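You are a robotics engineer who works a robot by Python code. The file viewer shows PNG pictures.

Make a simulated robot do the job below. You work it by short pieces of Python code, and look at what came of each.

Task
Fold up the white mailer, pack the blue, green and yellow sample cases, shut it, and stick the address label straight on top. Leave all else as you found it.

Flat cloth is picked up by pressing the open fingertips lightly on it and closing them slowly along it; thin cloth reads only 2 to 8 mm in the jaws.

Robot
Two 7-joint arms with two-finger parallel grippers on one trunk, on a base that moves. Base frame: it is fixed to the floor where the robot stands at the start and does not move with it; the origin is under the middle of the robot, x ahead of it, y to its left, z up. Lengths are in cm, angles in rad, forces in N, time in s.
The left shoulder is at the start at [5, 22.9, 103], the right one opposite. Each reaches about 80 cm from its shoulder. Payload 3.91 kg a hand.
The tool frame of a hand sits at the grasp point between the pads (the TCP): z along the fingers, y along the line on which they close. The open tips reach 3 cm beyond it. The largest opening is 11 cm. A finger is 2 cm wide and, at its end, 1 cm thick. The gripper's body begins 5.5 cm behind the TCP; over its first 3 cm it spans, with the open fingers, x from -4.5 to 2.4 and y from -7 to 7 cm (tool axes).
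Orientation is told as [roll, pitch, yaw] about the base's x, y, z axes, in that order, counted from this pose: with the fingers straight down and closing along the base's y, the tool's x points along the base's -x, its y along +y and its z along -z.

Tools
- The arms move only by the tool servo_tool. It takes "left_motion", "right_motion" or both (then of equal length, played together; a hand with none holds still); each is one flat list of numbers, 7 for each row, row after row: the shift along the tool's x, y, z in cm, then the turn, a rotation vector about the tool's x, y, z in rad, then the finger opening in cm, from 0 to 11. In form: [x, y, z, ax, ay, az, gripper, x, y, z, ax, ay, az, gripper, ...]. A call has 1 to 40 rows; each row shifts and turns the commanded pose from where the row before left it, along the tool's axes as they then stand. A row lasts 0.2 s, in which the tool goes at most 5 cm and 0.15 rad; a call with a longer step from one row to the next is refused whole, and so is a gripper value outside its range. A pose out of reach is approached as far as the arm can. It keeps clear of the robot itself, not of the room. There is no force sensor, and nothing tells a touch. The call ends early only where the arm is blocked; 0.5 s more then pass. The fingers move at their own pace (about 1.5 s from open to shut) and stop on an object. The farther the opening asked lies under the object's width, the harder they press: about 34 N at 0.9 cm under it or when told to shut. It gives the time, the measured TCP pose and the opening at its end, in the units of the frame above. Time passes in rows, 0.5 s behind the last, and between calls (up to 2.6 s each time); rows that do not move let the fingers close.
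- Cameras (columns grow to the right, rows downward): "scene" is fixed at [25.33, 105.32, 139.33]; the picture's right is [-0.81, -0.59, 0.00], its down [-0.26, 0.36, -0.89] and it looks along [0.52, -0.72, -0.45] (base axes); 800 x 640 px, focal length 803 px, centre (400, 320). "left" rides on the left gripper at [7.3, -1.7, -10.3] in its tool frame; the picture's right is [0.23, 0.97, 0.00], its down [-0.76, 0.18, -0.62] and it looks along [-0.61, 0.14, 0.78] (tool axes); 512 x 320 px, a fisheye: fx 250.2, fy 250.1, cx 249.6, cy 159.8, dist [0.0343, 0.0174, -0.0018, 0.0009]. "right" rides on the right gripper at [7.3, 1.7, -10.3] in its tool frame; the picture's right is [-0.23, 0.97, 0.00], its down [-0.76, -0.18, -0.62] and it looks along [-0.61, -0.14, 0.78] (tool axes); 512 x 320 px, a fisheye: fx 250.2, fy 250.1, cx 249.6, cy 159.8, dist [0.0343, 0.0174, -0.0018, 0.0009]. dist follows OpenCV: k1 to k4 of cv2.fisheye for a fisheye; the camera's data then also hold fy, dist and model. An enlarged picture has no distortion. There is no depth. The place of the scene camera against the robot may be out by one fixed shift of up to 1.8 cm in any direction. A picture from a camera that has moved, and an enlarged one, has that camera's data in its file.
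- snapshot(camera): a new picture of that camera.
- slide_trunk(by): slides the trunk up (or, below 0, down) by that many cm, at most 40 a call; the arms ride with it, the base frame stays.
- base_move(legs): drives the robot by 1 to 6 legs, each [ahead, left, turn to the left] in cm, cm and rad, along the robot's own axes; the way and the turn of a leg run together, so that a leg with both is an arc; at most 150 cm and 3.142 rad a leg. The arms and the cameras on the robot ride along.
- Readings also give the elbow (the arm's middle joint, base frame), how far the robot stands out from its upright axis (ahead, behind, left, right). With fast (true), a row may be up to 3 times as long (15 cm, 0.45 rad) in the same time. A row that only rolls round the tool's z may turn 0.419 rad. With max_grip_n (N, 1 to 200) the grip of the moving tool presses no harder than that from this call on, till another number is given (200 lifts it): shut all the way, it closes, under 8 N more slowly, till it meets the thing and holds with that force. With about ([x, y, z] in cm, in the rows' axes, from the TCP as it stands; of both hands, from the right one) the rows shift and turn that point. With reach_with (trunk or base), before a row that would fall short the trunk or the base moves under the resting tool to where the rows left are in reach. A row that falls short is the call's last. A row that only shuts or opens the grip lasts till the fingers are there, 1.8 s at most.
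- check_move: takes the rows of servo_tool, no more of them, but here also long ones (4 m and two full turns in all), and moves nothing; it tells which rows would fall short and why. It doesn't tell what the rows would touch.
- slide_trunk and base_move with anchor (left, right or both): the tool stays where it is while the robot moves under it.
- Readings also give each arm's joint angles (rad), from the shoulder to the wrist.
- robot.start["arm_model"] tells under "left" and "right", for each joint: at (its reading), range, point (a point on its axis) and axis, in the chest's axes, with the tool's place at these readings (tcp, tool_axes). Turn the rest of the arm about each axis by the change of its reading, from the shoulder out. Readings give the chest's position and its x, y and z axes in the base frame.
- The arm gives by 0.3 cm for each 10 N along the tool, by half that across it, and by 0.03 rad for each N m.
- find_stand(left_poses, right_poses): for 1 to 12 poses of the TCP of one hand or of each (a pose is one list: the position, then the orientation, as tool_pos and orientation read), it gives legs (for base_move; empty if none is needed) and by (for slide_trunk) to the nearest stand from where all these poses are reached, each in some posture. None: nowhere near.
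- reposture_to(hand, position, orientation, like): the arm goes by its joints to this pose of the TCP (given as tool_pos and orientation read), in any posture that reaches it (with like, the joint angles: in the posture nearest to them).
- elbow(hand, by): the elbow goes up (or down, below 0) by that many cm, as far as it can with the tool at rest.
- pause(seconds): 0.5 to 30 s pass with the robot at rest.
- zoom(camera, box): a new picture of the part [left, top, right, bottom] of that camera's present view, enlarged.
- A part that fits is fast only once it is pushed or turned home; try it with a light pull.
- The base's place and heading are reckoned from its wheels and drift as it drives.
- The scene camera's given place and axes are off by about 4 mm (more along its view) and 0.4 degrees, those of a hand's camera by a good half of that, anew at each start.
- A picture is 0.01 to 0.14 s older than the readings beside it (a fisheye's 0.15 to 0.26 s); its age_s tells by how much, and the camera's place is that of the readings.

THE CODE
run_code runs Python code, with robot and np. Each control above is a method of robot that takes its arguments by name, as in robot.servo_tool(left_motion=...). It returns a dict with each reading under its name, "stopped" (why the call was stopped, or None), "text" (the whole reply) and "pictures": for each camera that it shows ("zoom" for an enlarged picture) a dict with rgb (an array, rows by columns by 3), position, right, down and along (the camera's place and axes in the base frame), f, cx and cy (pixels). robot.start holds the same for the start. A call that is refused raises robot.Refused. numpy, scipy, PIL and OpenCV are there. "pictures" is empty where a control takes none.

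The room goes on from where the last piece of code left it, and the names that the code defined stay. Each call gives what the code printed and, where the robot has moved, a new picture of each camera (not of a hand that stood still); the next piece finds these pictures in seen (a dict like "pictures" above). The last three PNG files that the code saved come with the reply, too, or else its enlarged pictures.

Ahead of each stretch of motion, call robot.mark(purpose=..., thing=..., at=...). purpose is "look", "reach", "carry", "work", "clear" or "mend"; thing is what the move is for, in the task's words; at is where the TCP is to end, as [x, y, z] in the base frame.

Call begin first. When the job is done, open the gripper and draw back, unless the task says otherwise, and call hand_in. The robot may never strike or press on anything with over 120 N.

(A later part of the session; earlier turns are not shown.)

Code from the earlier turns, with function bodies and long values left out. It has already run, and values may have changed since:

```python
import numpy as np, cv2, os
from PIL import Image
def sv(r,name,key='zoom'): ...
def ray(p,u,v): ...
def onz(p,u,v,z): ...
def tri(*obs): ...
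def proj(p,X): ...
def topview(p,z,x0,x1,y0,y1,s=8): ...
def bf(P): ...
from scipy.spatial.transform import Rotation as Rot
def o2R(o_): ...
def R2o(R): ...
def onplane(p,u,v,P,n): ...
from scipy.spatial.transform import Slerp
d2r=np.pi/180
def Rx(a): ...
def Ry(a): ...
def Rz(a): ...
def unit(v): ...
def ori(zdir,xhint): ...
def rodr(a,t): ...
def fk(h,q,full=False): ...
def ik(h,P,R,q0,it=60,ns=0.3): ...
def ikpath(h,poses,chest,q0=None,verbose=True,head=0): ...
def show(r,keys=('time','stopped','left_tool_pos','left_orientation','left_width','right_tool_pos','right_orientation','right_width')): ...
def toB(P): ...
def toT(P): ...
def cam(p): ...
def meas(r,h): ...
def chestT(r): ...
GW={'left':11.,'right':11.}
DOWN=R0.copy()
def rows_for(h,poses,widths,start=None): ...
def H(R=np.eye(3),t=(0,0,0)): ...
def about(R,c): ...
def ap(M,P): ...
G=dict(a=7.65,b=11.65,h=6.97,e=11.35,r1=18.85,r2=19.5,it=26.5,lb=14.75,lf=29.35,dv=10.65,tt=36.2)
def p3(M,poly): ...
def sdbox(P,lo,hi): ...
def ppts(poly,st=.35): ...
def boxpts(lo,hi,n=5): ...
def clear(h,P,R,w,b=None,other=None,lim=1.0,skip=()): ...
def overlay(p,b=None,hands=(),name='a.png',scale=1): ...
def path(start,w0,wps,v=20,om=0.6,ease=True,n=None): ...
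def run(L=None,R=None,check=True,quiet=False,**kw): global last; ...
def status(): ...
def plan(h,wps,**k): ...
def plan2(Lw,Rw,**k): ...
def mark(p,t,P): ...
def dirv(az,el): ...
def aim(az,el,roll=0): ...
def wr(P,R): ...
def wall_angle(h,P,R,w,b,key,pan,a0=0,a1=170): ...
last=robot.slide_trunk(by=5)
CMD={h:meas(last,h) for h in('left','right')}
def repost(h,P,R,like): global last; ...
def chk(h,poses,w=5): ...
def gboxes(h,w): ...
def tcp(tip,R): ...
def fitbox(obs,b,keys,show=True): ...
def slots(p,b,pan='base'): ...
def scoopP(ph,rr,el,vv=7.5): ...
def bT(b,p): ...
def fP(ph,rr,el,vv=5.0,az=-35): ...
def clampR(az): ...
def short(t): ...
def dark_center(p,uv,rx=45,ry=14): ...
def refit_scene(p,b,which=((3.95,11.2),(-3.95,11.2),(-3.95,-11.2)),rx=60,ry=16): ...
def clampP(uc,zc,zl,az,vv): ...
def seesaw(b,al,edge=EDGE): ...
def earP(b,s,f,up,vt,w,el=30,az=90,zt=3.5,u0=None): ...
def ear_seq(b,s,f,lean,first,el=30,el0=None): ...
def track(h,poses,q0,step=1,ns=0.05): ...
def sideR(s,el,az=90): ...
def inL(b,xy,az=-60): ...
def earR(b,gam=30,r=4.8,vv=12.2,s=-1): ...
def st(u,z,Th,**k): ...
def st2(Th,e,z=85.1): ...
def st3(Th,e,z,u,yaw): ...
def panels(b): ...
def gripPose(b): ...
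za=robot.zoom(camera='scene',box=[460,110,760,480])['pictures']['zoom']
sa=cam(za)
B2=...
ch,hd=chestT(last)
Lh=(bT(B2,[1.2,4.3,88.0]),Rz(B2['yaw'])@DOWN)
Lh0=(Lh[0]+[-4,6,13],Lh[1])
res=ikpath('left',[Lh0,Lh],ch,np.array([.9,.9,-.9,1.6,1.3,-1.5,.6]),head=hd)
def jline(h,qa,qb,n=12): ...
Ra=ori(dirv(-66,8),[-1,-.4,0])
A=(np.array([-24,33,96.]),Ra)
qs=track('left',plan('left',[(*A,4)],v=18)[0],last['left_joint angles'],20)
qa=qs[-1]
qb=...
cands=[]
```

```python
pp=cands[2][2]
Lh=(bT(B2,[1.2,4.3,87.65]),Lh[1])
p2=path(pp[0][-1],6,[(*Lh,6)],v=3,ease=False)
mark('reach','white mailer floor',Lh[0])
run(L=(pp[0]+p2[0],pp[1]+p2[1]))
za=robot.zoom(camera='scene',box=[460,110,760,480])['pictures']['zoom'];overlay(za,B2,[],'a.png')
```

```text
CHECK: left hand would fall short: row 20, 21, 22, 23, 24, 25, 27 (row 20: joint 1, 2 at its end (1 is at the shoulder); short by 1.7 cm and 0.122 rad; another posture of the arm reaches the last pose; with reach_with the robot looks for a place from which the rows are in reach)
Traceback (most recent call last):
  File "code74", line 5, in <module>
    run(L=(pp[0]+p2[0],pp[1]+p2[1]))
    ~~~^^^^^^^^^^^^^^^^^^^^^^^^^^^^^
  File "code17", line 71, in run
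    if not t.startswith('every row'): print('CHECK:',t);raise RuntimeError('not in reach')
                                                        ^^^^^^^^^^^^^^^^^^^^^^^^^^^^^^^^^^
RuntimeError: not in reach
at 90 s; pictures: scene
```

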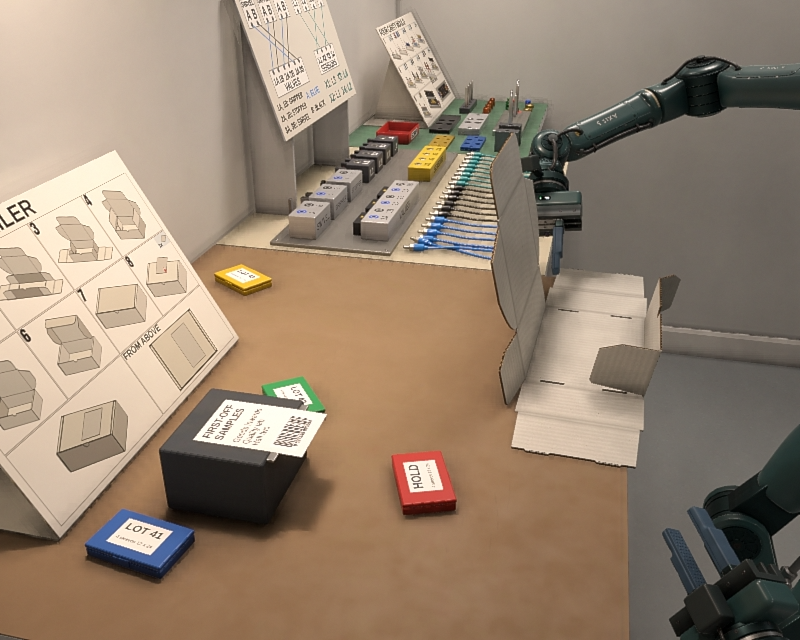

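```python
mark('reach','white mailer floor',Lh[0])
A=(np.array([-24,34,97.]),Ra)
run(L=plan('left',[(*A,6)],v=22),quiet=True)
qa=np.array(last['left_joint angles'])
T2=(np.array([-17,21,103.]),Rz(-6)@DOWN)
qb,ep,er=ik('left',Rz(-hd)@(T2[0]-ch),Rz(-hd)@T2[1],[1.3,1.1,-1.4,2.2,1.5,-1.6,.9],ns=0);J=jline('left',qa,qb)
bad=[clear('left',*x,6,B2,lim=2.5) for x in J if clear('left',*x,6,B2,lim=2.5)];print(qa,qb,bad);assert not bad
repost('left',*T2,qb)
pp=plan('left',[(Lh[0]+[-.5,1,9.5],Lh[1],6),(Lh[0]+[0,0,1.3],Lh[1],6)],v=20)
p2=path(pp[0][-1],6,[(*Lh,6)],v=3,ease=False)
bad=[clear('left',*x,6,B2,lim=1) for x in pp[0][:-2] if clear('left',*x,6,B2,lim=1)];print(bad);assert not bad
run(L=(pp[0]+p2[0],pp[1]+p2[1]))
za=robot.zoom(camera='scene',box=[460,110,760,480])['pictures']['zoom'];overlay(za,B2,[],'a.png')
```

```text
[ 0.48  1.8  -1.37  1.95  0.32  1.05  2.18] [ 1.46  0.98 -1.3   2.17  1.62 -1.75  1.09] []
left T [-17.    21.02 102.93] dev [ 0.    0.02 -0.07] [0.006, -0.004, 0.005] w 6.03 q [1.443, 0.979, -1.283, 2.18, 1.613, -1.763, 1.1]
right T [ -3.69 -14.16  92.31] dev [0.12 0.02 0.12] [-0.003, 0.003, -0.001] w 2.63 q [1.365, 0.815, -1.707, 1.422, -0.721, 0.965, -1.321]
t 96.2 chest (array([-53.57,   0.2 , 118.07]), np.float64(-0.255716446489469))
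[]
left T [-9.82  5.39 88.3 ] dev [0.25 0.19 0.65] [0.0, 0.002, -0.0] w 6.03 q [1.257, 0.407, -1.515, 1.672, 1.276, -1.532, 1.234]
right T [ -3.77 -13.99  92.38] dev [0.05 0.19 0.19] [-0.005, 0.002, 0.001] w 2.64 q [1.368, 0.815, -1.707, 1.424, -0.721, 0.967, -1.319]
t 98.8 chest (array([-53.76,   0.16, 117.96]), np.float64(-0.255716446489469))
at 99 s; pictures: scene, left, a.png
```

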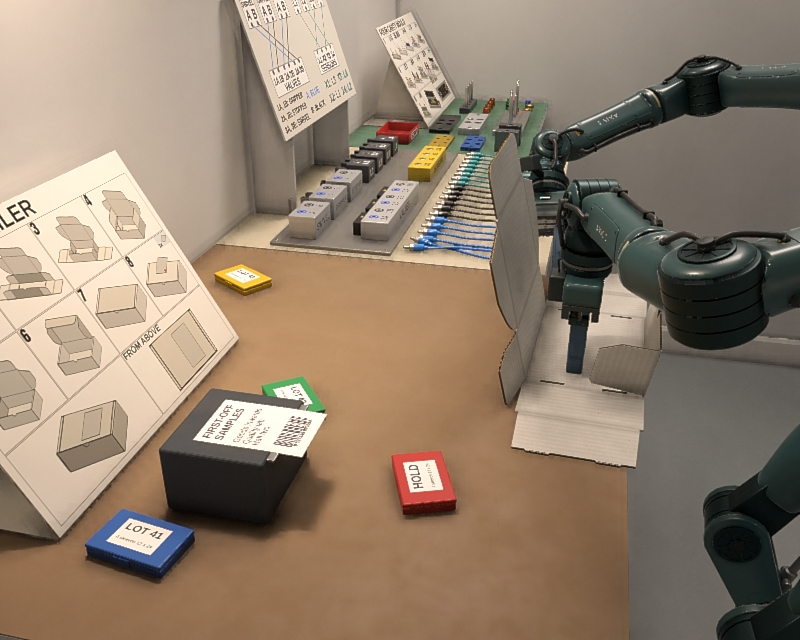

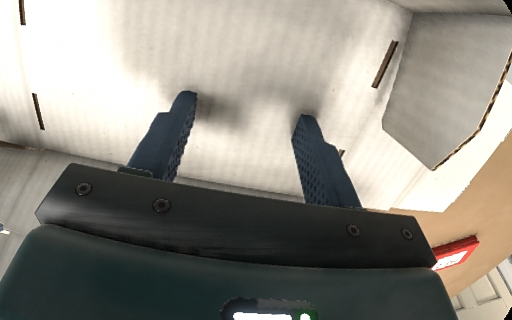

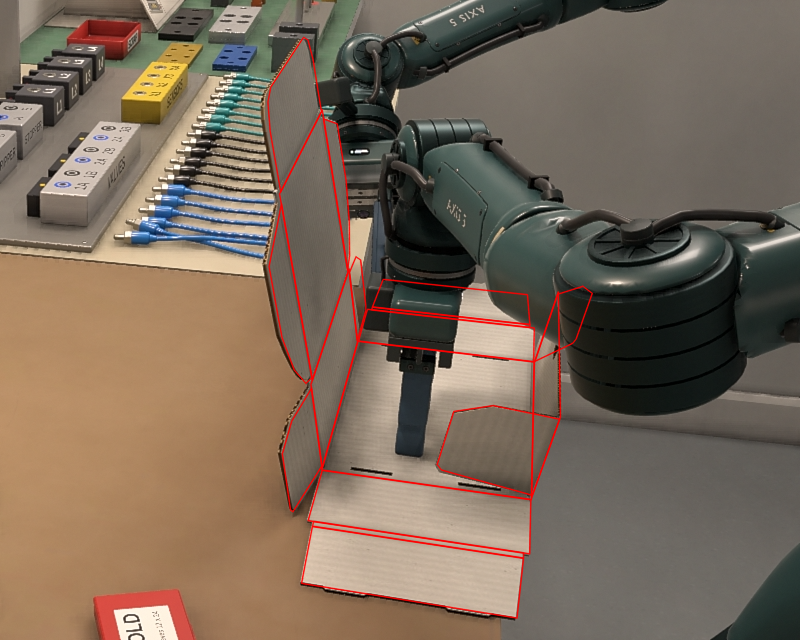

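```python
def wallP(b,s,f,n_p,vt,w,el,rt=3.7,cu=1,az=0):
    """pose in the wall's frame. n_p: the pushing pad's distance from the wall's mid plane (inwards), vt: leading |v|"""
    M=panels(b)['front' if f>0 else 'back'][0];rd=np.array([-f,0,0.]);vd=np.array([0,s,0.]);nd=np.array([0,0,1.])
    d=-vd*np.cos(el*d2r)-rd*np.sin(el*d2r);d=d*np.cos(az*d2r)+nd*np.sin(az*d2r)
    Rl=ori(d,rd*cu);yd=Rl[:,1]*np.sign(Rl[2,1])
    tip=rd*(7.65+rt)+vd*(vt+1.03*np.sin(el*d2r))+nd*n_p-yd*w/2
    R_=M[:3,:3]@Rl;return tcp(ap(M,tip),R_),R_,w
def ear_sweep(b,s,f,el,rt=3.7,cu=1):
    S=[]
    for e,rr,w in[(30,5.4,3.4),(60,5.4,4.4),(90,5.4,5.2)]:
        S.append(wallP(b,s,f,rr*np.sin(e*d2r)-.15*np.cos(e*d2r)-1.05,11.35+rr*np.cos(e*d2r)+.15*np.sin(e*d2r),w,el,rt,cu))
    for e,rr,w in[(120,4.45,4.7),(150,4.5,3.0)]:
        S.append(wallP(b,s,f,rr*np.sin(e*d2r)-.15*np.cos(e*d2r),11.35+rr*np.cos(e*d2r)+.15*np.sin(e*d2r),w,el,rt,cu))
    S.append(wallP(b,s,f,1.2,6.9,1.4,el,rt,cu));return S
def simear(h,b,key,S,e0,lim=.8):
    o_='left' if h=='right' else 'right';e_=e0;sk=[k for k in panels(b) if k!=key]
    for P,R_,w in S:
        for e_ in np.arange(e_,181,1.):
            if not [c for c in clear(h,P,R_,w,dict(b,**{key:e_}),lim=0,skip=sk) if c[2]==key]:break
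        print(round(e_),w,[c for c in clear(h,P,R_,w,dict(b,**{key:e_}),(o_,*CMD[o_],GW[o_]),lim=lim) if not(c[2]==key and c[1][:3] in('tip','fin'))][:4]);e_+=10
B2['eBR']=-5;Bw=dict(B2,B=82)
P0,Rq=CMD['right']
o1=wallP(B2,-1,-1,0.6,19.6,2.6,24,rt=5.8);o2=wallP(B2,-1,-1,-3.6,19.0,2.6,16,rt=4.5);o3=wallP(B2,-1,-1,-3.0,16.3,2.6,12,rt=3.9)
SB=[o3]+ear_sweep(Bw,-1,-1,12,rt=3.9)
p=plan('right',[o1,o2,o3],v=12)
for i,(x,w) in enumerate(zip(*p)):
    c=clear('right',*x,w,B2,lim=.5)
    if c:print(i,c[:3])
simear('right',Bw,'eBR',SB,-5)
a=path(p[0][-1],2.6,SB[1:],v=6.5)
Bw2=dict(B2,F=84,eBR=89)
f0=wallP(B2,-1,1,-6.0,15.0,3,12,rt=3.9);f1=wallP(B2,-1,1,-1.5,15.9,3,12,rt=3.9)
SF=[f0,f1]+ear_sweep(Bw2,-1,1,12,rt=3.9)
tr=[SB[5],SB[4],SB[3],wallP(Bw,-1,-1,5.2,15.5,4.5,12,rt=3.9),wallP(B2,-1,1,1.0,19.8,3.5,12,rt=3.9),wallP(B2,-1,1,-5.6,19,3,12,rt=3.9),f0]
p3_=path(a[0][-1],1.4,tr,v=11)
for i,(x,w) in enumerate(zip(*p3_)):
    c=clear('right',*x,w,dict(B2,eBR=89),lim=.5,skip=('eBR','back') if i<6 else ())
    if c:print(i,c[:3])
simear('right',Bw2,'eFR',SF,-30)
a2=path(p3_[0][-1],3,SF[1:],v=6.5)
print(chk('right',p[0]+a[0]+p3_[0]+a2[0]))
track('right',p[0]+a[0]+p3_[0]+a2[0],last['right_joint angles'],7);
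```

```text
0 [(0.03, 'fin+', 'eBR'), (0.03, 'tip+', 'eBR')]
1 [(0.1, 'tip+', 'eBR')]
2 [(0.43, 'tip+', 'eBR')]
-5 2.6 []
5 3.4 []
15 4.4 []
25 5.2 [(0.71, 'tip+', 'back')]
119 4.7 [(0.62, 'tip+', 'back')]
149 3.0 [(0.47, 'fin+', 'back'), (0.47, 'tip+', 'back'), (0.8, 'cam', 'dR')]
167 1.4 [(0.05, 'fin+', 'back'), (0.05, 'tip+', 'back'), (0.18, 'cam', 'dR')]
0 [(0.27, 'cam', 'dR')]
-30 3 []
-3 3 []
7 3.4 []
17 4.4 []
27 5.2 [(0.71, 'tip-', 'front')]
119 4.7 [(0.62, 'tip-', 'front')]
149 3.0 [(0.47, 'fin-', 'front'), (0.47, 'tip-', 'front')]
167 1.4 [(0.05, 'fin-', 'front'), (0.05, 'tip-', 'front')]
every row is in reach
0 [ 1.34  0.85 -1.68  1.41 -0.69  0.99 -1.36] 0.00 0.00 [ 26.4  -44.8   -5.24]
7 [ 1.06  0.66 -1.44  0.79 -0.31  1.37 -1.77] 0.00 0.00 [ 27.62 -40.23 -12.38]
14 [ 0.97  0.86 -1.41  1.26 -0.32  1.1  -1.78] 0.00 0.00 [ 23.   -45.19 -12.01]
21 [ 0.98  0.73 -1.41  1.29 -0.37  0.95 -1.71] 0.00 0.00 [ 25.36 -42.15 -13.4 ]
28 [ 0.92  0.91 -1.36  1.34 -0.35  1.08 -1.76] 0.00 0.00 [ 21.58 -46.24 -12.06]
35 [ 0.56  1.33 -1.26  1.83 -0.24  0.91 -2.29] 0.00 0.00 [ 10.41 -52.57  -7.43]
42 [ 0.37  1.36 -1.24  2.06 -0.23  0.7  -2.44] 0.00 0.00 [  8.61 -52.84  -7.44]
49 [ 0.52  1.24 -1.17  1.87 -0.36  0.82 -2.12] 0.00 0.00 [ 11.64 -51.57  -9.94]
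56 [ 0.59  1.06 -1.23  1.94 -0.53  0.61 -1.95] 0.00 0.00 [ 14.91 -48.98 -13.66]
58 [ 0.58  1.05 -1.23  1.95 -0.55  0.59 -1.93] 0.00 0.00 [ 14.94 -48.84 -13.9 ]
at 99 s; pictures: scene
```

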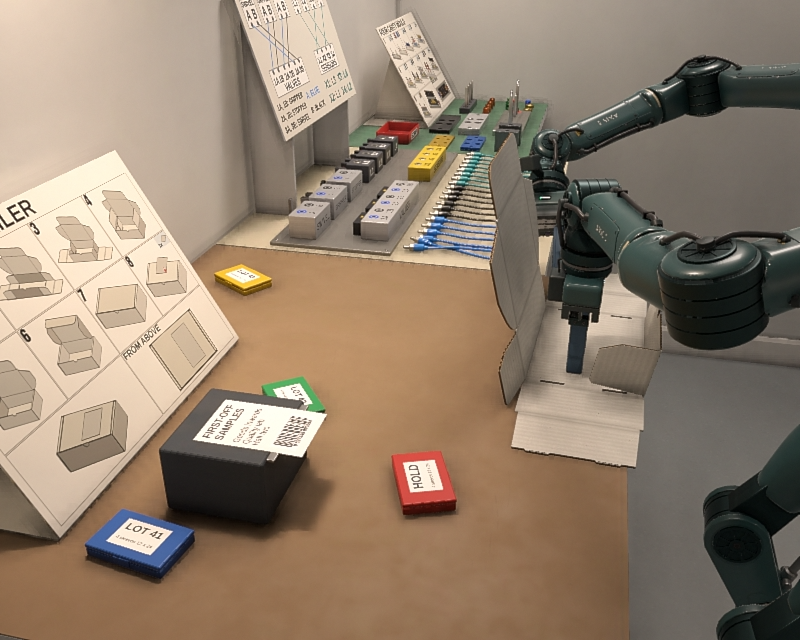

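```python
mark('reach','white mailer right back ear',o3[0]);run(R=p,quiet=True)
z0=robot.snapshot(camera='right')['pictures']['right'];overlay(z0,B2,[],'a.png',1.5)
mark('work','white mailer right back ear',SB[-1][0]);run(R=a)
z1=robot.zoom(camera='right',box=[140,0,360,220])['pictures']['zoom'];Image.fromarray(z1['rgb']).save('b.png')
mark('reach','white mailer right front ear',f0[0]);run(R=p3_)
z2=robot.snapshot(camera='right')['pictures']['right'];overlay(z2,dict(B2,eBR=89),[],'c.png',2)
```

```text
left T [-9.8   5.34 88.3 ] dev [0.27 0.15 0.65] [0.0, 0.002, -0.0] w 6.03 q [1.257, 0.405, -1.515, 1.672, 1.276, -1.532, 1.232]
right T [-3.92 -9.29 89.75] dev [0.09 0.09 0.05] [-0.002, -0.003, 0.003] w 1.37 q [1.018, 0.724, -1.478, 1.283, -0.314, 0.937, -1.749]
t 104.5 chest (array([-53.75,   0.15, 117.97]), np.float64(-0.255716446489469))
left T [-9.8   5.34 88.3 ] dev [0.27 0.15 0.65] [0.0, 0.002, -0.0] w 6.03 q [1.255, 0.405, -1.515, 1.67, 1.276, -1.532, 1.232]
right T [-27.65 -16.59  88.6 ] dev [0.18 0.03 0.12] [-0.004, -0.001, 0.001] w 3.04 q [0.522, 1.372, -1.41, 2.073, -0.185, 0.675, -2.482]
t 108.7 chest (array([-53.75,   0.15, 117.98]), np.float64(-0.255716446489469))
at 109 s; pictures: scene, right, a.png, b.png, c.png
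```

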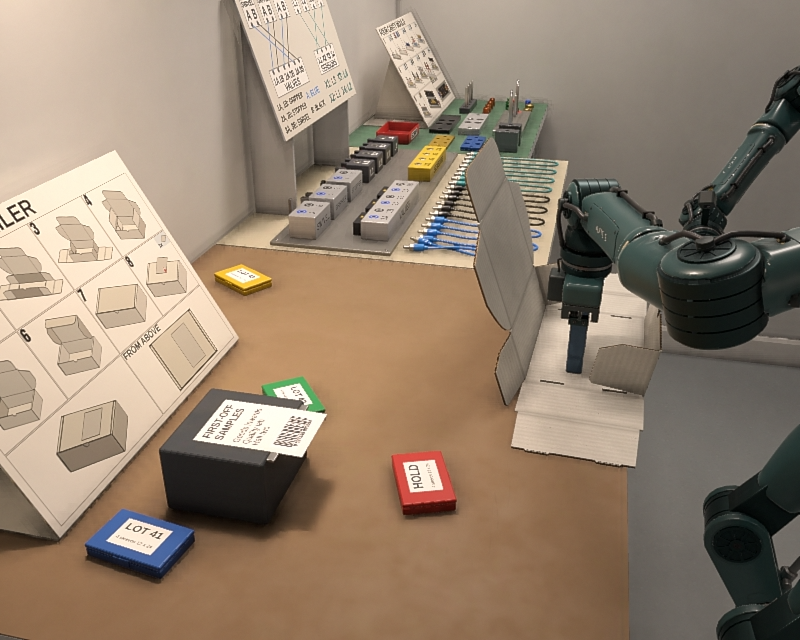

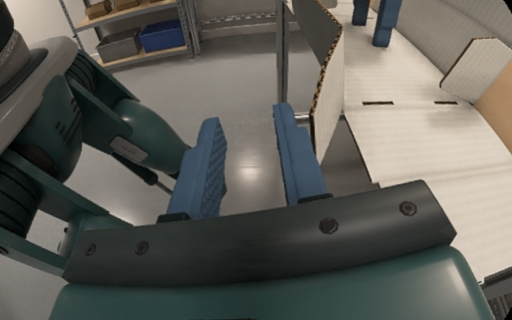

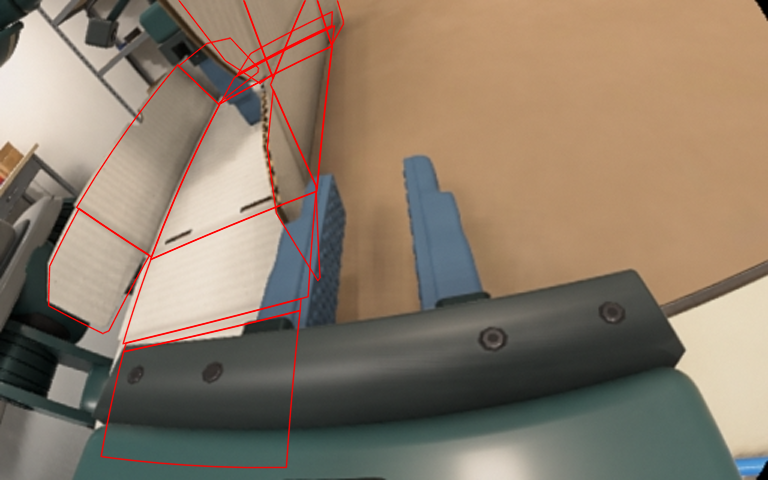

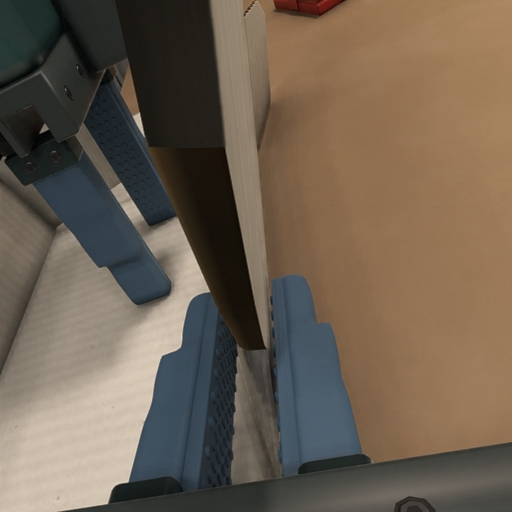

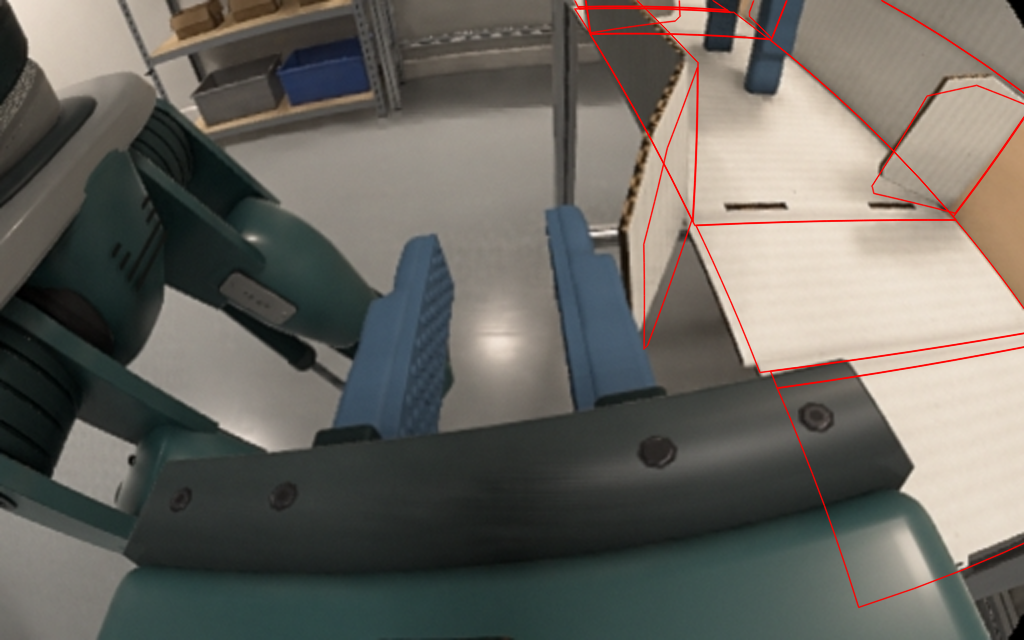

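```python
za=robot.zoom(camera='scene',box=[440,110,740,480])['pictures']['zoom'];Image.fromarray(za['rgb']).save('a.png')
zr=robot.zoom(camera='right',box=[290,0,512,200])['pictures']['zoom'];Image.fromarray(cv2.resize(zr['rgb'],None,fx=1.6,fy=1.6,interpolation=cv2.INTER_CUBIC)).save('b.png')
zl=robot.snapshot(camera='left')['pictures']['left'];overlay(zl,dict(B2,eBR=89),[],'c.png',2)
```

```text
at 109 s; pictures: a.png, b.png, c.png
```

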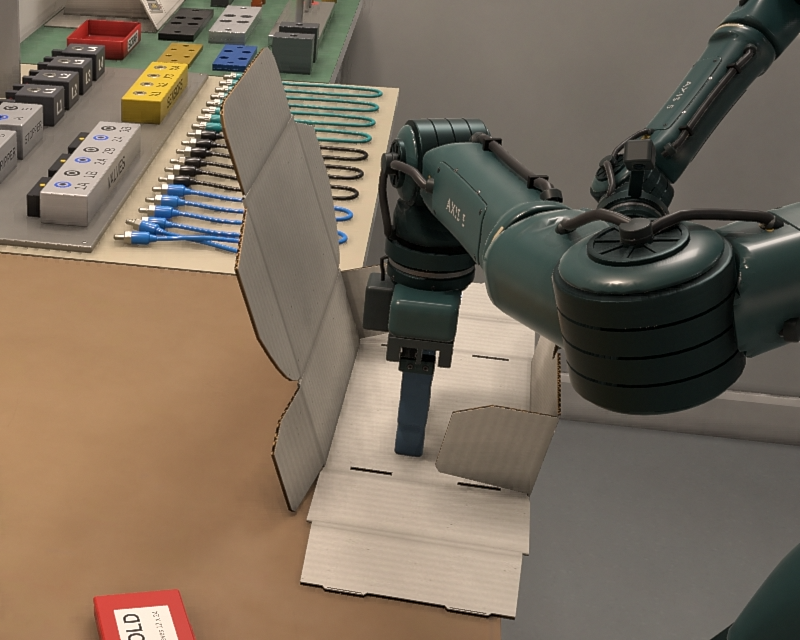

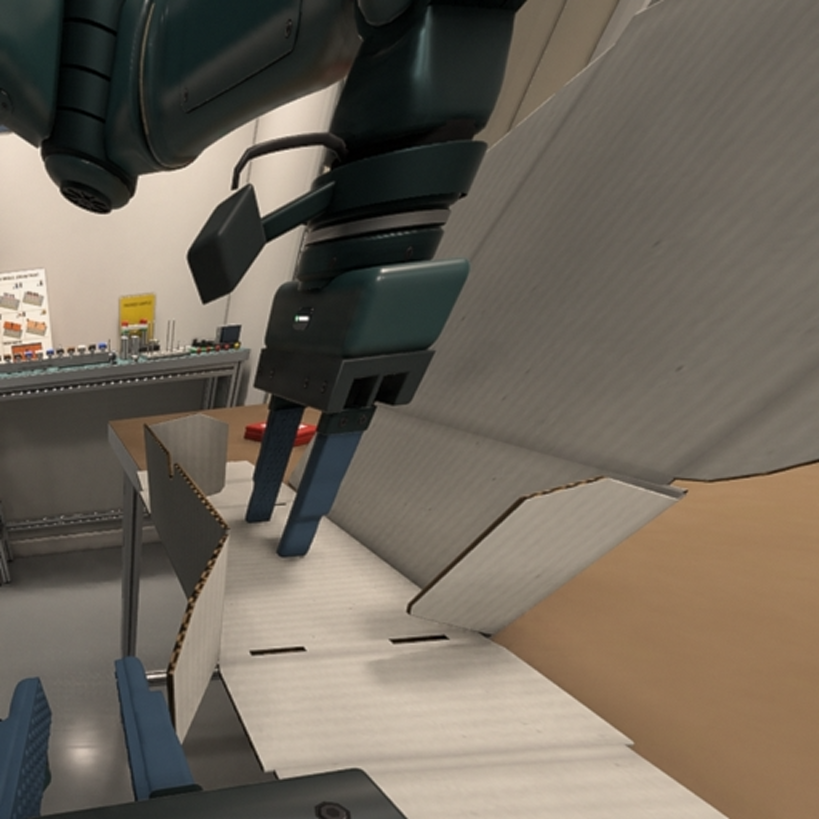

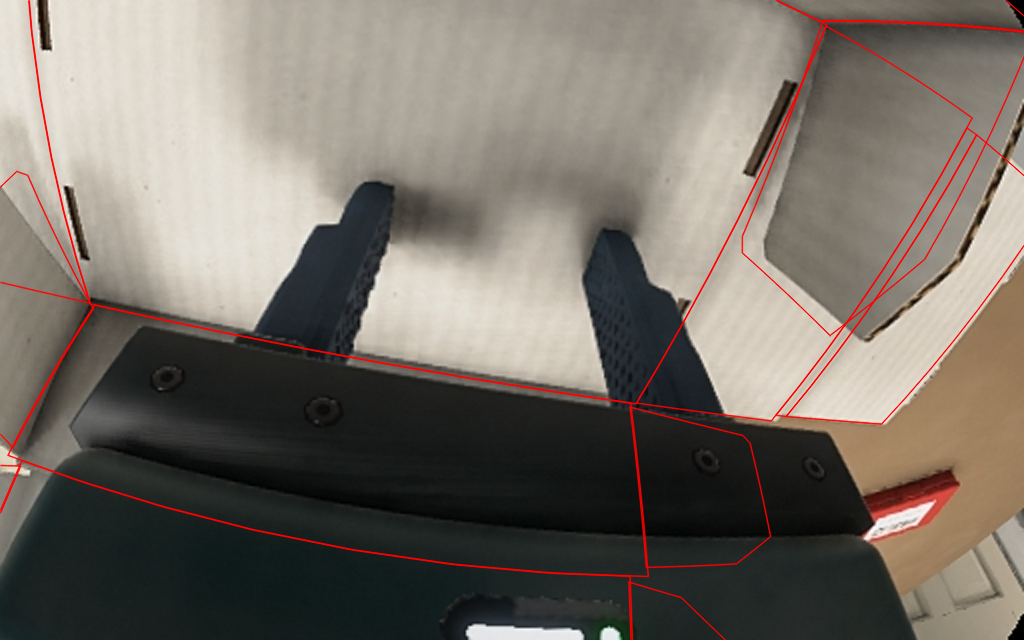

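```python
sa=cam(za);rr_=cam(zr);pl=cam(zl)
B3=fitbox([(sa,'back',(14.75,11.4,0),300,380),(sa,'lid',(29.35,10.7,0),246,195),(sa,'eBL',(12.82,18.45,0),274,451),(sa,'dL',(26.35,16.85,0),236,264),(sa,'tuck',(36.2,-7.6,0),266,47),
 (rr_,'eBR',(12.82,-18.45,0),522/1.6,497/1.6),(rr_,'eBR',(14.1,-15.95,0),605/1.6,477/1.6),(rr_,'eBR',(8.2,-18.45,0),409/1.6,604/1.6),(rr_,'back',(14.75,-11.4,0),687/1.6,490/1.6)],dict(B2,eBR=89),['B','lid','eBL','dL','eBR'])
print(fitbox([(pl,'eFL',(-12.82,18.45,0),433,169),(pl,'eFL',(-14.1,15.95,0),482,129),(pl,'eFL',(-8.2,18.45,0),383,128)],B3,['eFL','F'])['F'])
pr=cam(z2)
fitbox([(pr,'base',(-3.95,-11.2),377.5,103),(pr,'base',(3.95,-11.2),446,103),(pr,'base',(7.65,-11.45),477,108),(pr,'base',(-7.65,-11.45),343,116)],B3,['u','v','yaw']);
```

```text
{'B': 72.67, 'lid': -1.44, 'eBL': -9.61, 'dL': -3.1, 'eBR': 90.82} res [0.37 0.27 0.33 0.47 0.2  0.18 0.13 0.09 0.39]
{'eFL': 84.76, 'F': 78.15} res [0.04 0.21 0.15]
78.14846995342036
{'u': -12.12, 'v': 0.88, 'yaw': -1.2} res [0.43 0.29 0.35 0.41]
at 109 s; pictures: none, as the robot has not moved
```

```python
Bw2=dict(B3,F=85,u=-11.6,yaw=-1.9)
SF=[f0,wallP(dict(B3,u=-11.6,yaw=-1.9),-1,1,-1.5,15.9,3,12,rt=3.9)]+ear_sweep(Bw2,-1,1,12,rt=3.9)
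a2=plan('right',SF[1:],v=6.5)
mark('work','white mailer right front ear',SF[-1][0]);run(R=a2)
z1=robot.zoom(camera='right',box=[140,0,360,220])['pictures']['zoom'];Image.fromarray(z1['rgb']).save('b.png')
out=wallP(Bw2,-1,1,4.0,16.5,4,12,rt=4.3)
a=plan('right',[SF[6],SF[5],SF[4],out],v=8)
mark('clear','white mailer right front ear',out[0]);run(R=a)
z2=robot.snapshot(camera='right')['pictures']['right'];overlay(z2,dict(B3,eFR=89),[],'c.png',2)
```

```text
left T [-9.85  5.25 88.21] dev [0.22 0.05 0.56] [0.0, 0.0, -0.0] w 6.03 q [1.257, 0.405, -1.513, 1.672, 1.278, -1.532, 1.234]
right T [-19.31  -8.73  89.75] dev [0.16 0.12 0.05] [-0.001, -0.003, 0.002] w 1.46 q [0.799, 1.068, -1.489, 1.944, -0.33, 0.55, -2.093]
t 112.4 chest (array([-53.74,   0.14, 117.91]), np.float64(-0.255716446489469))
left T [-9.84  5.24 88.21] dev [0.23 0.05 0.56] [0.0, 0.0, -0.0] w 6.03 q [1.257, 0.405, -1.513, 1.672, 1.278, -1.532, 1.234]
right T [-18.14 -18.46  90.2 ] dev [ 0.2   0.03 -0.03] [-0.003, -0.0, -0.0] w 4.1 q [0.756, 1.243, -1.4, 1.824, -0.262, 0.845, -2.152]
t 114.7 chest (array([-53.74,   0.14, 117.91]), np.float64(-0.255716446489469))
at 115 s; pictures: scene, right, b.png, c.png
```

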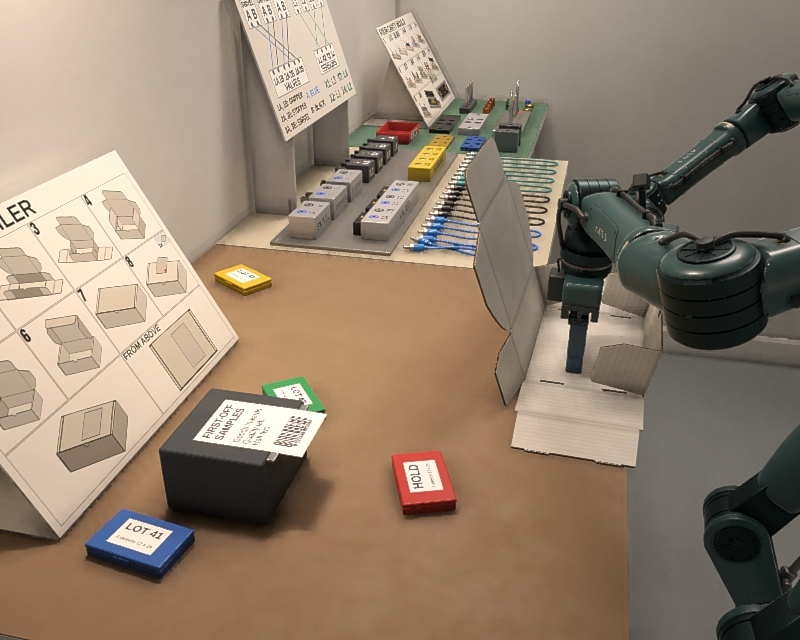

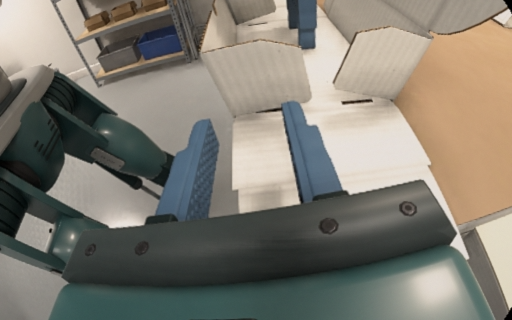

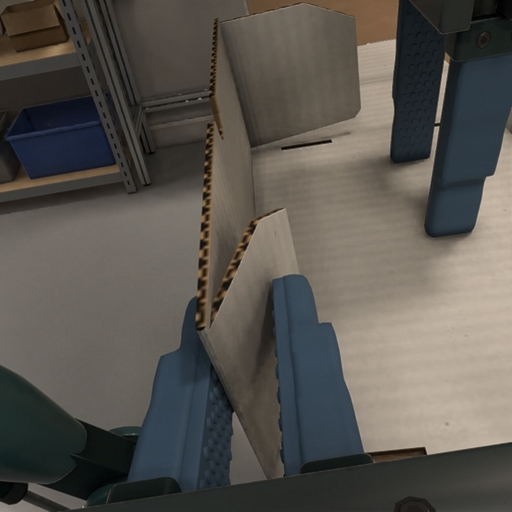

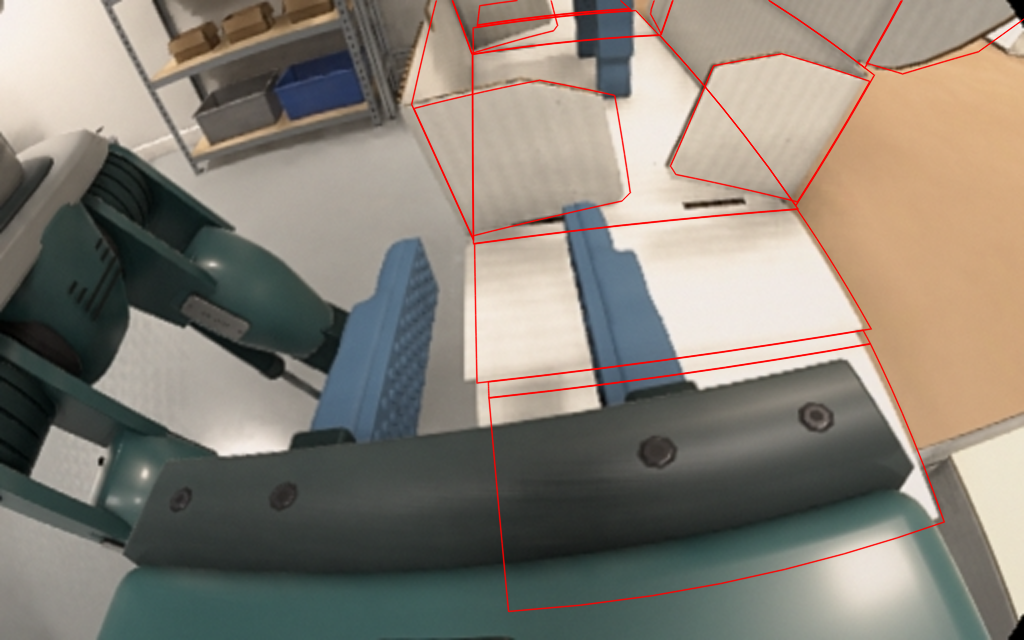

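```python
B3=dict(B3,eFR=89,F=80,u=-11.5,yaw=-1.95,v=0.92)
def rollR(b,s,el): return Rz(b['yaw'])@ori(dirv(-s*90,el),[-1,0,0])
def rollP(b,s,o_,ph,rho,el,w=None,uu=0,gap=0.05):
    n='L' if s>0 else 'R';M=panels(dict(b,**{'o'+n:o_,'i'+n:ph}))['i'+n][0]
    R_=rollR(b,s,el);vo=Rz(b['yaw'])@np.array([0,s,0.]);y=R_[:,1]*np.sign(R_[:,1]@(vo-[0,0,1]))
    N=-M[:3,2];C=ap(M,[uu,s*(G['r2']+rho),-.15]);ny=N@y
    tipc=C+N*0.525*abs(ny);pad=tipc+y*0.525
    if w is None:
        vpad=(pad-bT(b,[0,0,0]))@vo;w=(G['b']+.15+gap-vpad)/(y@vo)
    return tcp(pad+y*w/2,R_),R_,w
def roll_seq(b,s,u0):
    S=[(0,0,4.8,45,0,u0),(12,10,4.6,45,0.0,u0),(28,18,4.5,45,1.5,u0*.85),(48,25,4.5,45,4,u0*.6),(70,32,4.5,45,6.5,u0*.3),(88,42,4.5,46,7.6,0),(90,65,4.5,48,7.6,0),(90,90,4.5,54,None,0),(90,120,4.6,66,None,0),(90,148,4.9,79,None,0),(90,168,5.2,88,None,0)]
    return [(o_,ph,rollP(b,s,o_,ph,rho,el,w,uu-0.3)) for o_,ph,rho,el,w,uu in S]
RSQ=roll_seq(B3,-1,-5.7)
for o_,ph,(P,R_,w) in RSQ:
    print(o_,ph,P,round(w,2),clear('right',P,R_,w,dict(B3,oR=o_,iR=ph,B=80),('left',*CMD['left'],6),lim=.9)[:5])
R45=rollR(B3,-1,45)
st0=(tcp(bT(B3,[-6.0,-25.0,81.4]),R45),R45,0);stp=(st0[0]-3.5*R45[:,2]+[0,-1.5,-0.5],R45,0)
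Rm=Slerp([0,1],Rot.from_matrix([CMD['right'][1],R45]))(.55).as_matrix()
via=(tcp(bT(B3,[-7,-28.5,89.0]),Rm),Rm,2)
p=plan('right',[via,stp,st0],v=14,om=.7)
for i,(x,w) in enumerate(zip(*p)):
    c=clear('right',*x,w,B3,lim=.7)
    if c:print(i,c[:3])
a=path(p[0][-1],0,[x[2] for x in RSQ[1:]],v=6.5,om=.35)
print(len(p[0]),len(a[0]),chk('right',p[0]+a[0]))
track('right',p[0]+a[0],last['right_joint angles'],6);
```

```text
0 0 [-18.41 -25.65  86.38] 0 [(-0.62, 'tip+', 'iR'), (-0.56, 'tip-', 'iR'), (0.83, 'fin-', 'iR'), (0.83, 'tip+', 'TABLE'), (0.86, 'tip-', 'TABLE')]
12 10 [-18.39 -25.17  89.72] 0.0 [(-0.62, 'tip+', 'iR'), (0.02, 'tip-', 'iR'), (0.29, 'fin+', 'iR'), (0.32, 'fin-', 'iR')]
28 18 [-17.5  -24.05  92.91] 1.5 [(0.0, 'tip+', 'iR'), (0.26, 'fin+', 'iR')]
48 25 [-15.99 -21.54  95.53] 4 [(0.05, 'tip+', 'iR')]
70 32 [-14.14 -17.44  96.51] 6.5 [(0.01, 'tip+', 'iR')]
88 42 [-12.28 -13.21  95.69] 7.6 [(0.01, 'tip+', 'iR')]
90 65 [-12.23 -11.63  94.41] 7.6 [(0.05, 'tip+', 'iR')]
90 90 [-12.18 -10.31  93.67] 5.85 [(0.04, 'tip+', 'iR'), (0.05, 'tip-', 'oR'), (0.23, 'tip-', 'eFR'), (0.62, 'tip-', 'eBR')]
90 120 [-12.17  -9.86  92.39] 4.99 [(0.03, 'tip+', 'iR'), (0.09, 'tip-', 'oR'), (0.23, 'tip-', 'eFR'), (0.53, 'tip-', 'eBR')]
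90 148 [-12.16  -9.76  91.22] 3.51 [(0.05, 'tip+', 'iR'), (0.09, 'tip-', 'oR'), (0.23, 'tip-', 'eFR'), (0.49, 'tip-', 'eBR'), (0.62, 'fin-', 'oR')]
90 168 [-12.17  -9.99  90.41] 2.06 [(0.03, 'tip+', 'iR'), (0.05, 'tip-', 'oR'), (0.15, 'fin-', 'oR'), (0.22, 'fin-', 'rR'), (0.23, 'tip-', 'eFR')]
13 [(0.41, 'fin+', 'iR')]
14 [(-0.16, 'fin+', 'iR')]
15 32 every row is in reach
0 [ 0.75  1.26 -1.39  1.81 -0.28  0.88 -2.19] 0.00 0.00 [ 12.95 -51.84  -8.02]
6 [ 0.76  1.41 -1.26  1.71 -0.59  1.16 -2.7 ] 0.00 0.00 [ 10.19 -53.19  -4.53]
12 [-0.05  1.09 -0.22  1.8  -1.32  1.24 -2.99] 0.00 0.00 [  6.24 -50.2  -14.78]
18 [-0.01  1.04 -0.21  1.92 -1.4   1.27 -2.82] 0.00 0.00 [  6.82 -49.45 -16.03]
24 [ 0.18  1.03 -0.22  2.02 -1.39  1.37 -2.61] 0.00 0.00 [  9.8  -49.28 -15.69]
30 [ 0.47  0.87 -0.43  2.   -1.51  1.4  -2.4 ] 0.00 0.00 [ 15.88 -46.08 -17.58]
36 [ 0.65  0.71 -0.7   1.96 -1.74  1.41 -2.23] 0.00 0.00 [ 20.98 -42.18 -18.38]
42 [ 0.92  0.62 -1.04  1.92 -1.92  1.61 -2.  ] 0.00 0.00 [ 26.5  -39.54 -15.03]
46 [ 1.08  0.57 -1.26  1.87 -1.94  1.68 -1.9 ] 0.00 0.00 [ 29.31 -37.91 -12.2 ]
at 115 s; pictures: scene
```

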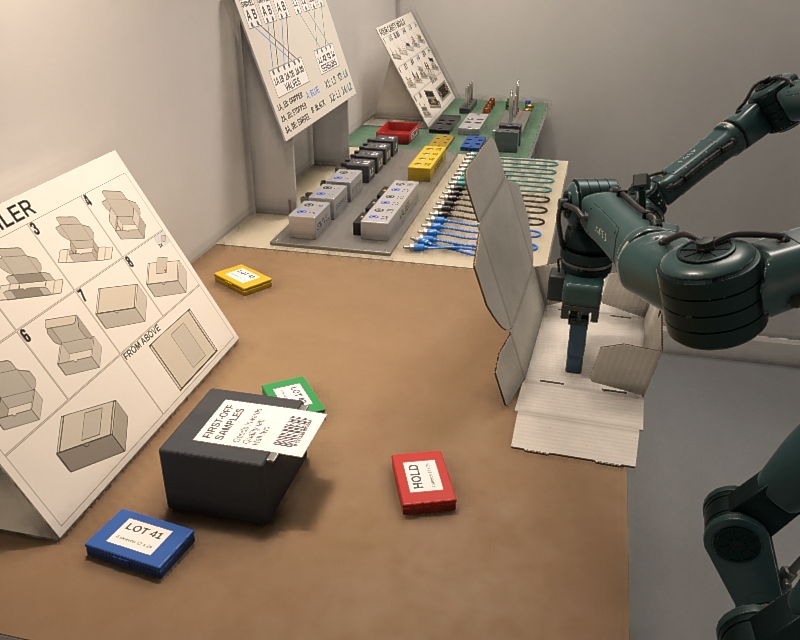

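```python
st0=(tcp(bT(B3,[-6.0,-25.0,80.9]),R45),R45,0);stp=(st0[0]-2.5*R45[:,2]+[0,-1.5,0],R45,0)
p=plan('right',[via,stp,st0],v=14,om=.7)
bad=[(i,clear('right',*x,w,B3,lim=.1)) for i,(x,w) in enumerate(zip(*p)) if clear('right',*x,w,B3,lim=.1)];print(bad);assert not bad
mark('reach','white mailer right side wall',st0[0]);run(R=p)
z0=robot.snapshot(camera='right')['pictures']['right'];overlay(z0,B3,[],'a.png',1.5)
a=plan('right',[x[2] for x in RSQ[1:7]],v=6.5,om=.35)
mark('work','white mailer right side wall',a[0][-1][0]);run(R=a)
z1=robot.snapshot(camera='right')['pictures']['right'];overlay(z1,dict(B3,oR=90,iR=65),[],'b.png',2)
za=robot.zoom(camera='scene',box=[500,180,700,400])['pictures']['zoom'];overlay(za,dict(B3,oR=90,iR=65),[],'c.png')
```

```text
[]
left T [-9.84  5.23 88.21] dev [0.23 0.04 0.56] [0.0, 0.0, -0.0] w 6.03 q [1.255, 0.403, -1.515, 1.669, 1.274, -1.531, 1.232]
right T [-18.39 -25.86  82.93] dev [ 0.03  0.12 -0.09] [0.003, -0.001, -0.001] w 0.0 q [0.072, 1.091, -0.443, 1.822, -1.347, 1.11, -2.946]
t 118.2 chest (array([-53.77,   0.25, 118.  ]), np.float64(-0.255716446489469))
left T [-9.83  5.22 88.21] dev [0.24 0.02 0.56] [0.0, 0.0, 0.002] w 6.03 q [1.253, 0.403, -1.515, 1.669, 1.272, -1.529, 1.234]
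right T [-12.01 -11.52  94.56] dev [0.21 0.12 0.15] [0.005, -0.003, -0.001] w 7.59 q [0.627, 0.771, -0.681, 1.953, -1.639, 1.326, -2.3]
t 123.1 chest (array([-53.78,   0.23, 118.  ]), np.float64(-0.255716446489469))
at 123 s; pictures: scene, right, a.png, b.png, c.png
```

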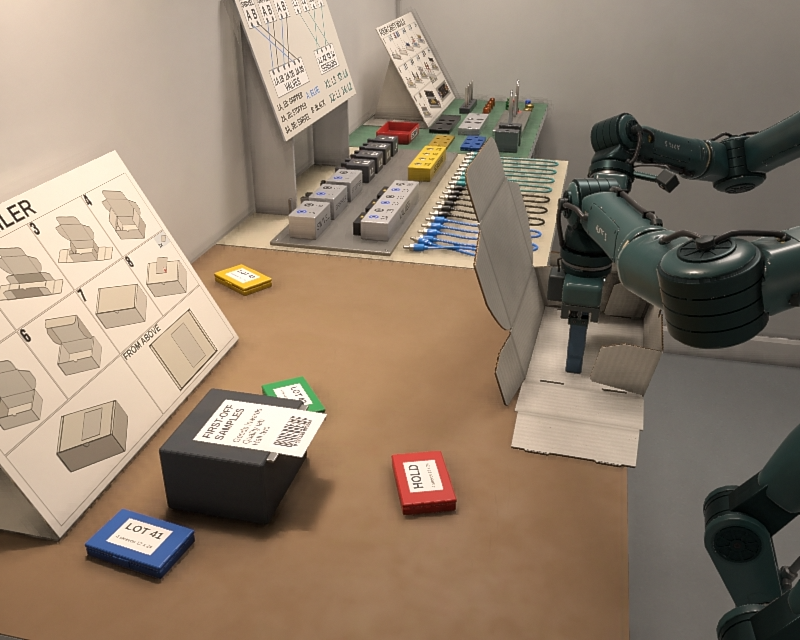

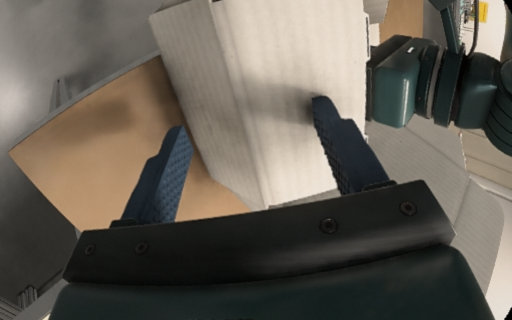

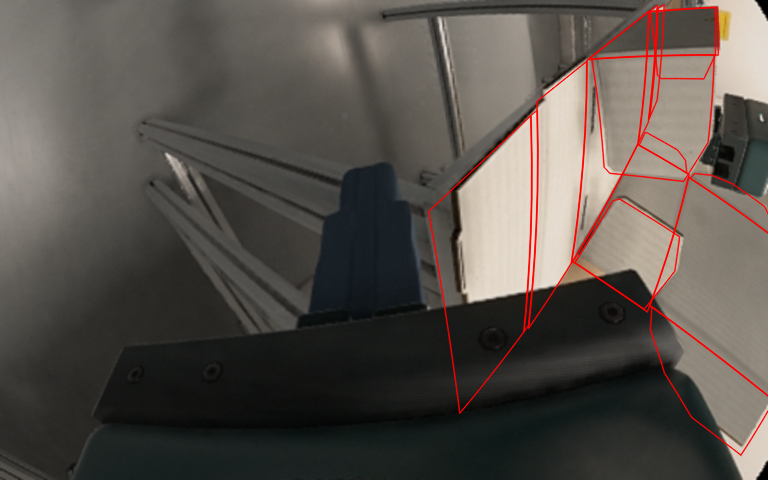

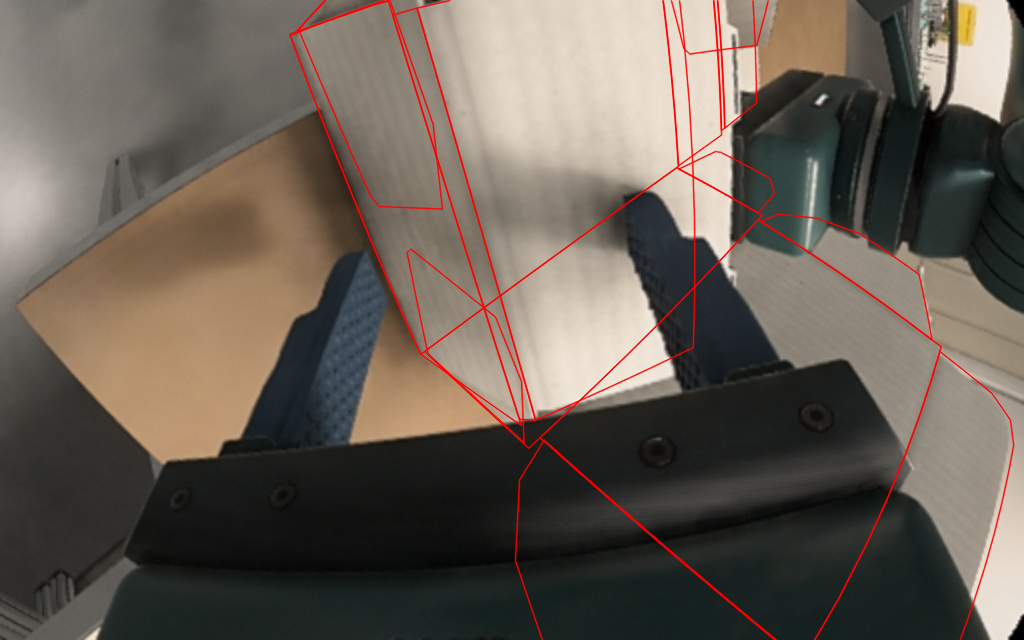

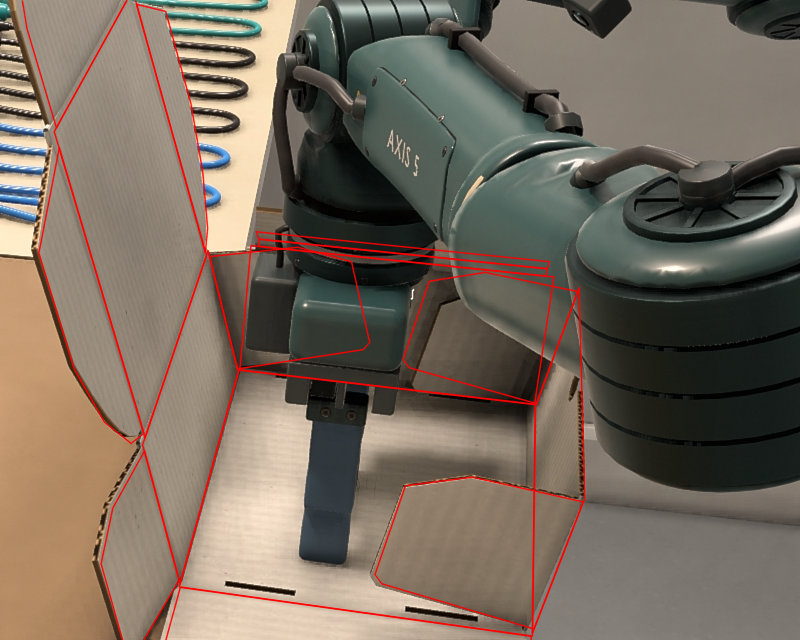

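```python
S=[rollP(B3,-1,88,78,4.5,51,7.2,-.3),rollP(B3,-1,87,95,4.5,55,None,-.3,gap=.25)]
print(S[-1][2])
a=plan('right',S,v=4,om=.3)
mark('work','white mailer right side wall',a[0][-1][0]);run(R=a)
z1=robot.snapshot(camera='right')['pictures']['right'];overlay(z1,dict(B3,oR=87,iR=95),[],'b.png',2)
za=robot.zoom(camera='scene',box=[535,255,675,367])['pictures']['zoom'];overlay(za,dict(B3,oR=87,iR=95),[],'c.png')
zl=robot.zoom(camera='left',box=[0,0,140,240])['pictures']['zoom'];overlay(zl,dict(B3,oR=87,iR=95),[],'a.png',1.5)
```

```text
5.5694636767813135
left T [-9.83  5.21 88.21] dev [0.24 0.01 0.56] [-0.001, -0.004, 0.001] w 6.03 q [1.253, 0.403, -1.515, 1.669, 1.272, -1.529, 1.234]
right T [-12.07 -10.42  94.24] dev [0.12 0.14 0.57] [0.016, -0.007, 0.003] w 5.64 q [0.702, 0.726, -0.756, 1.955, -1.733, 1.4, -2.211]
t 124.6 chest (array([-53.82,   0.24, 118.  ]), np.float64(-0.255716446489469))
at 125 s; pictures: scene, right, b.png, c.png, a.png
```

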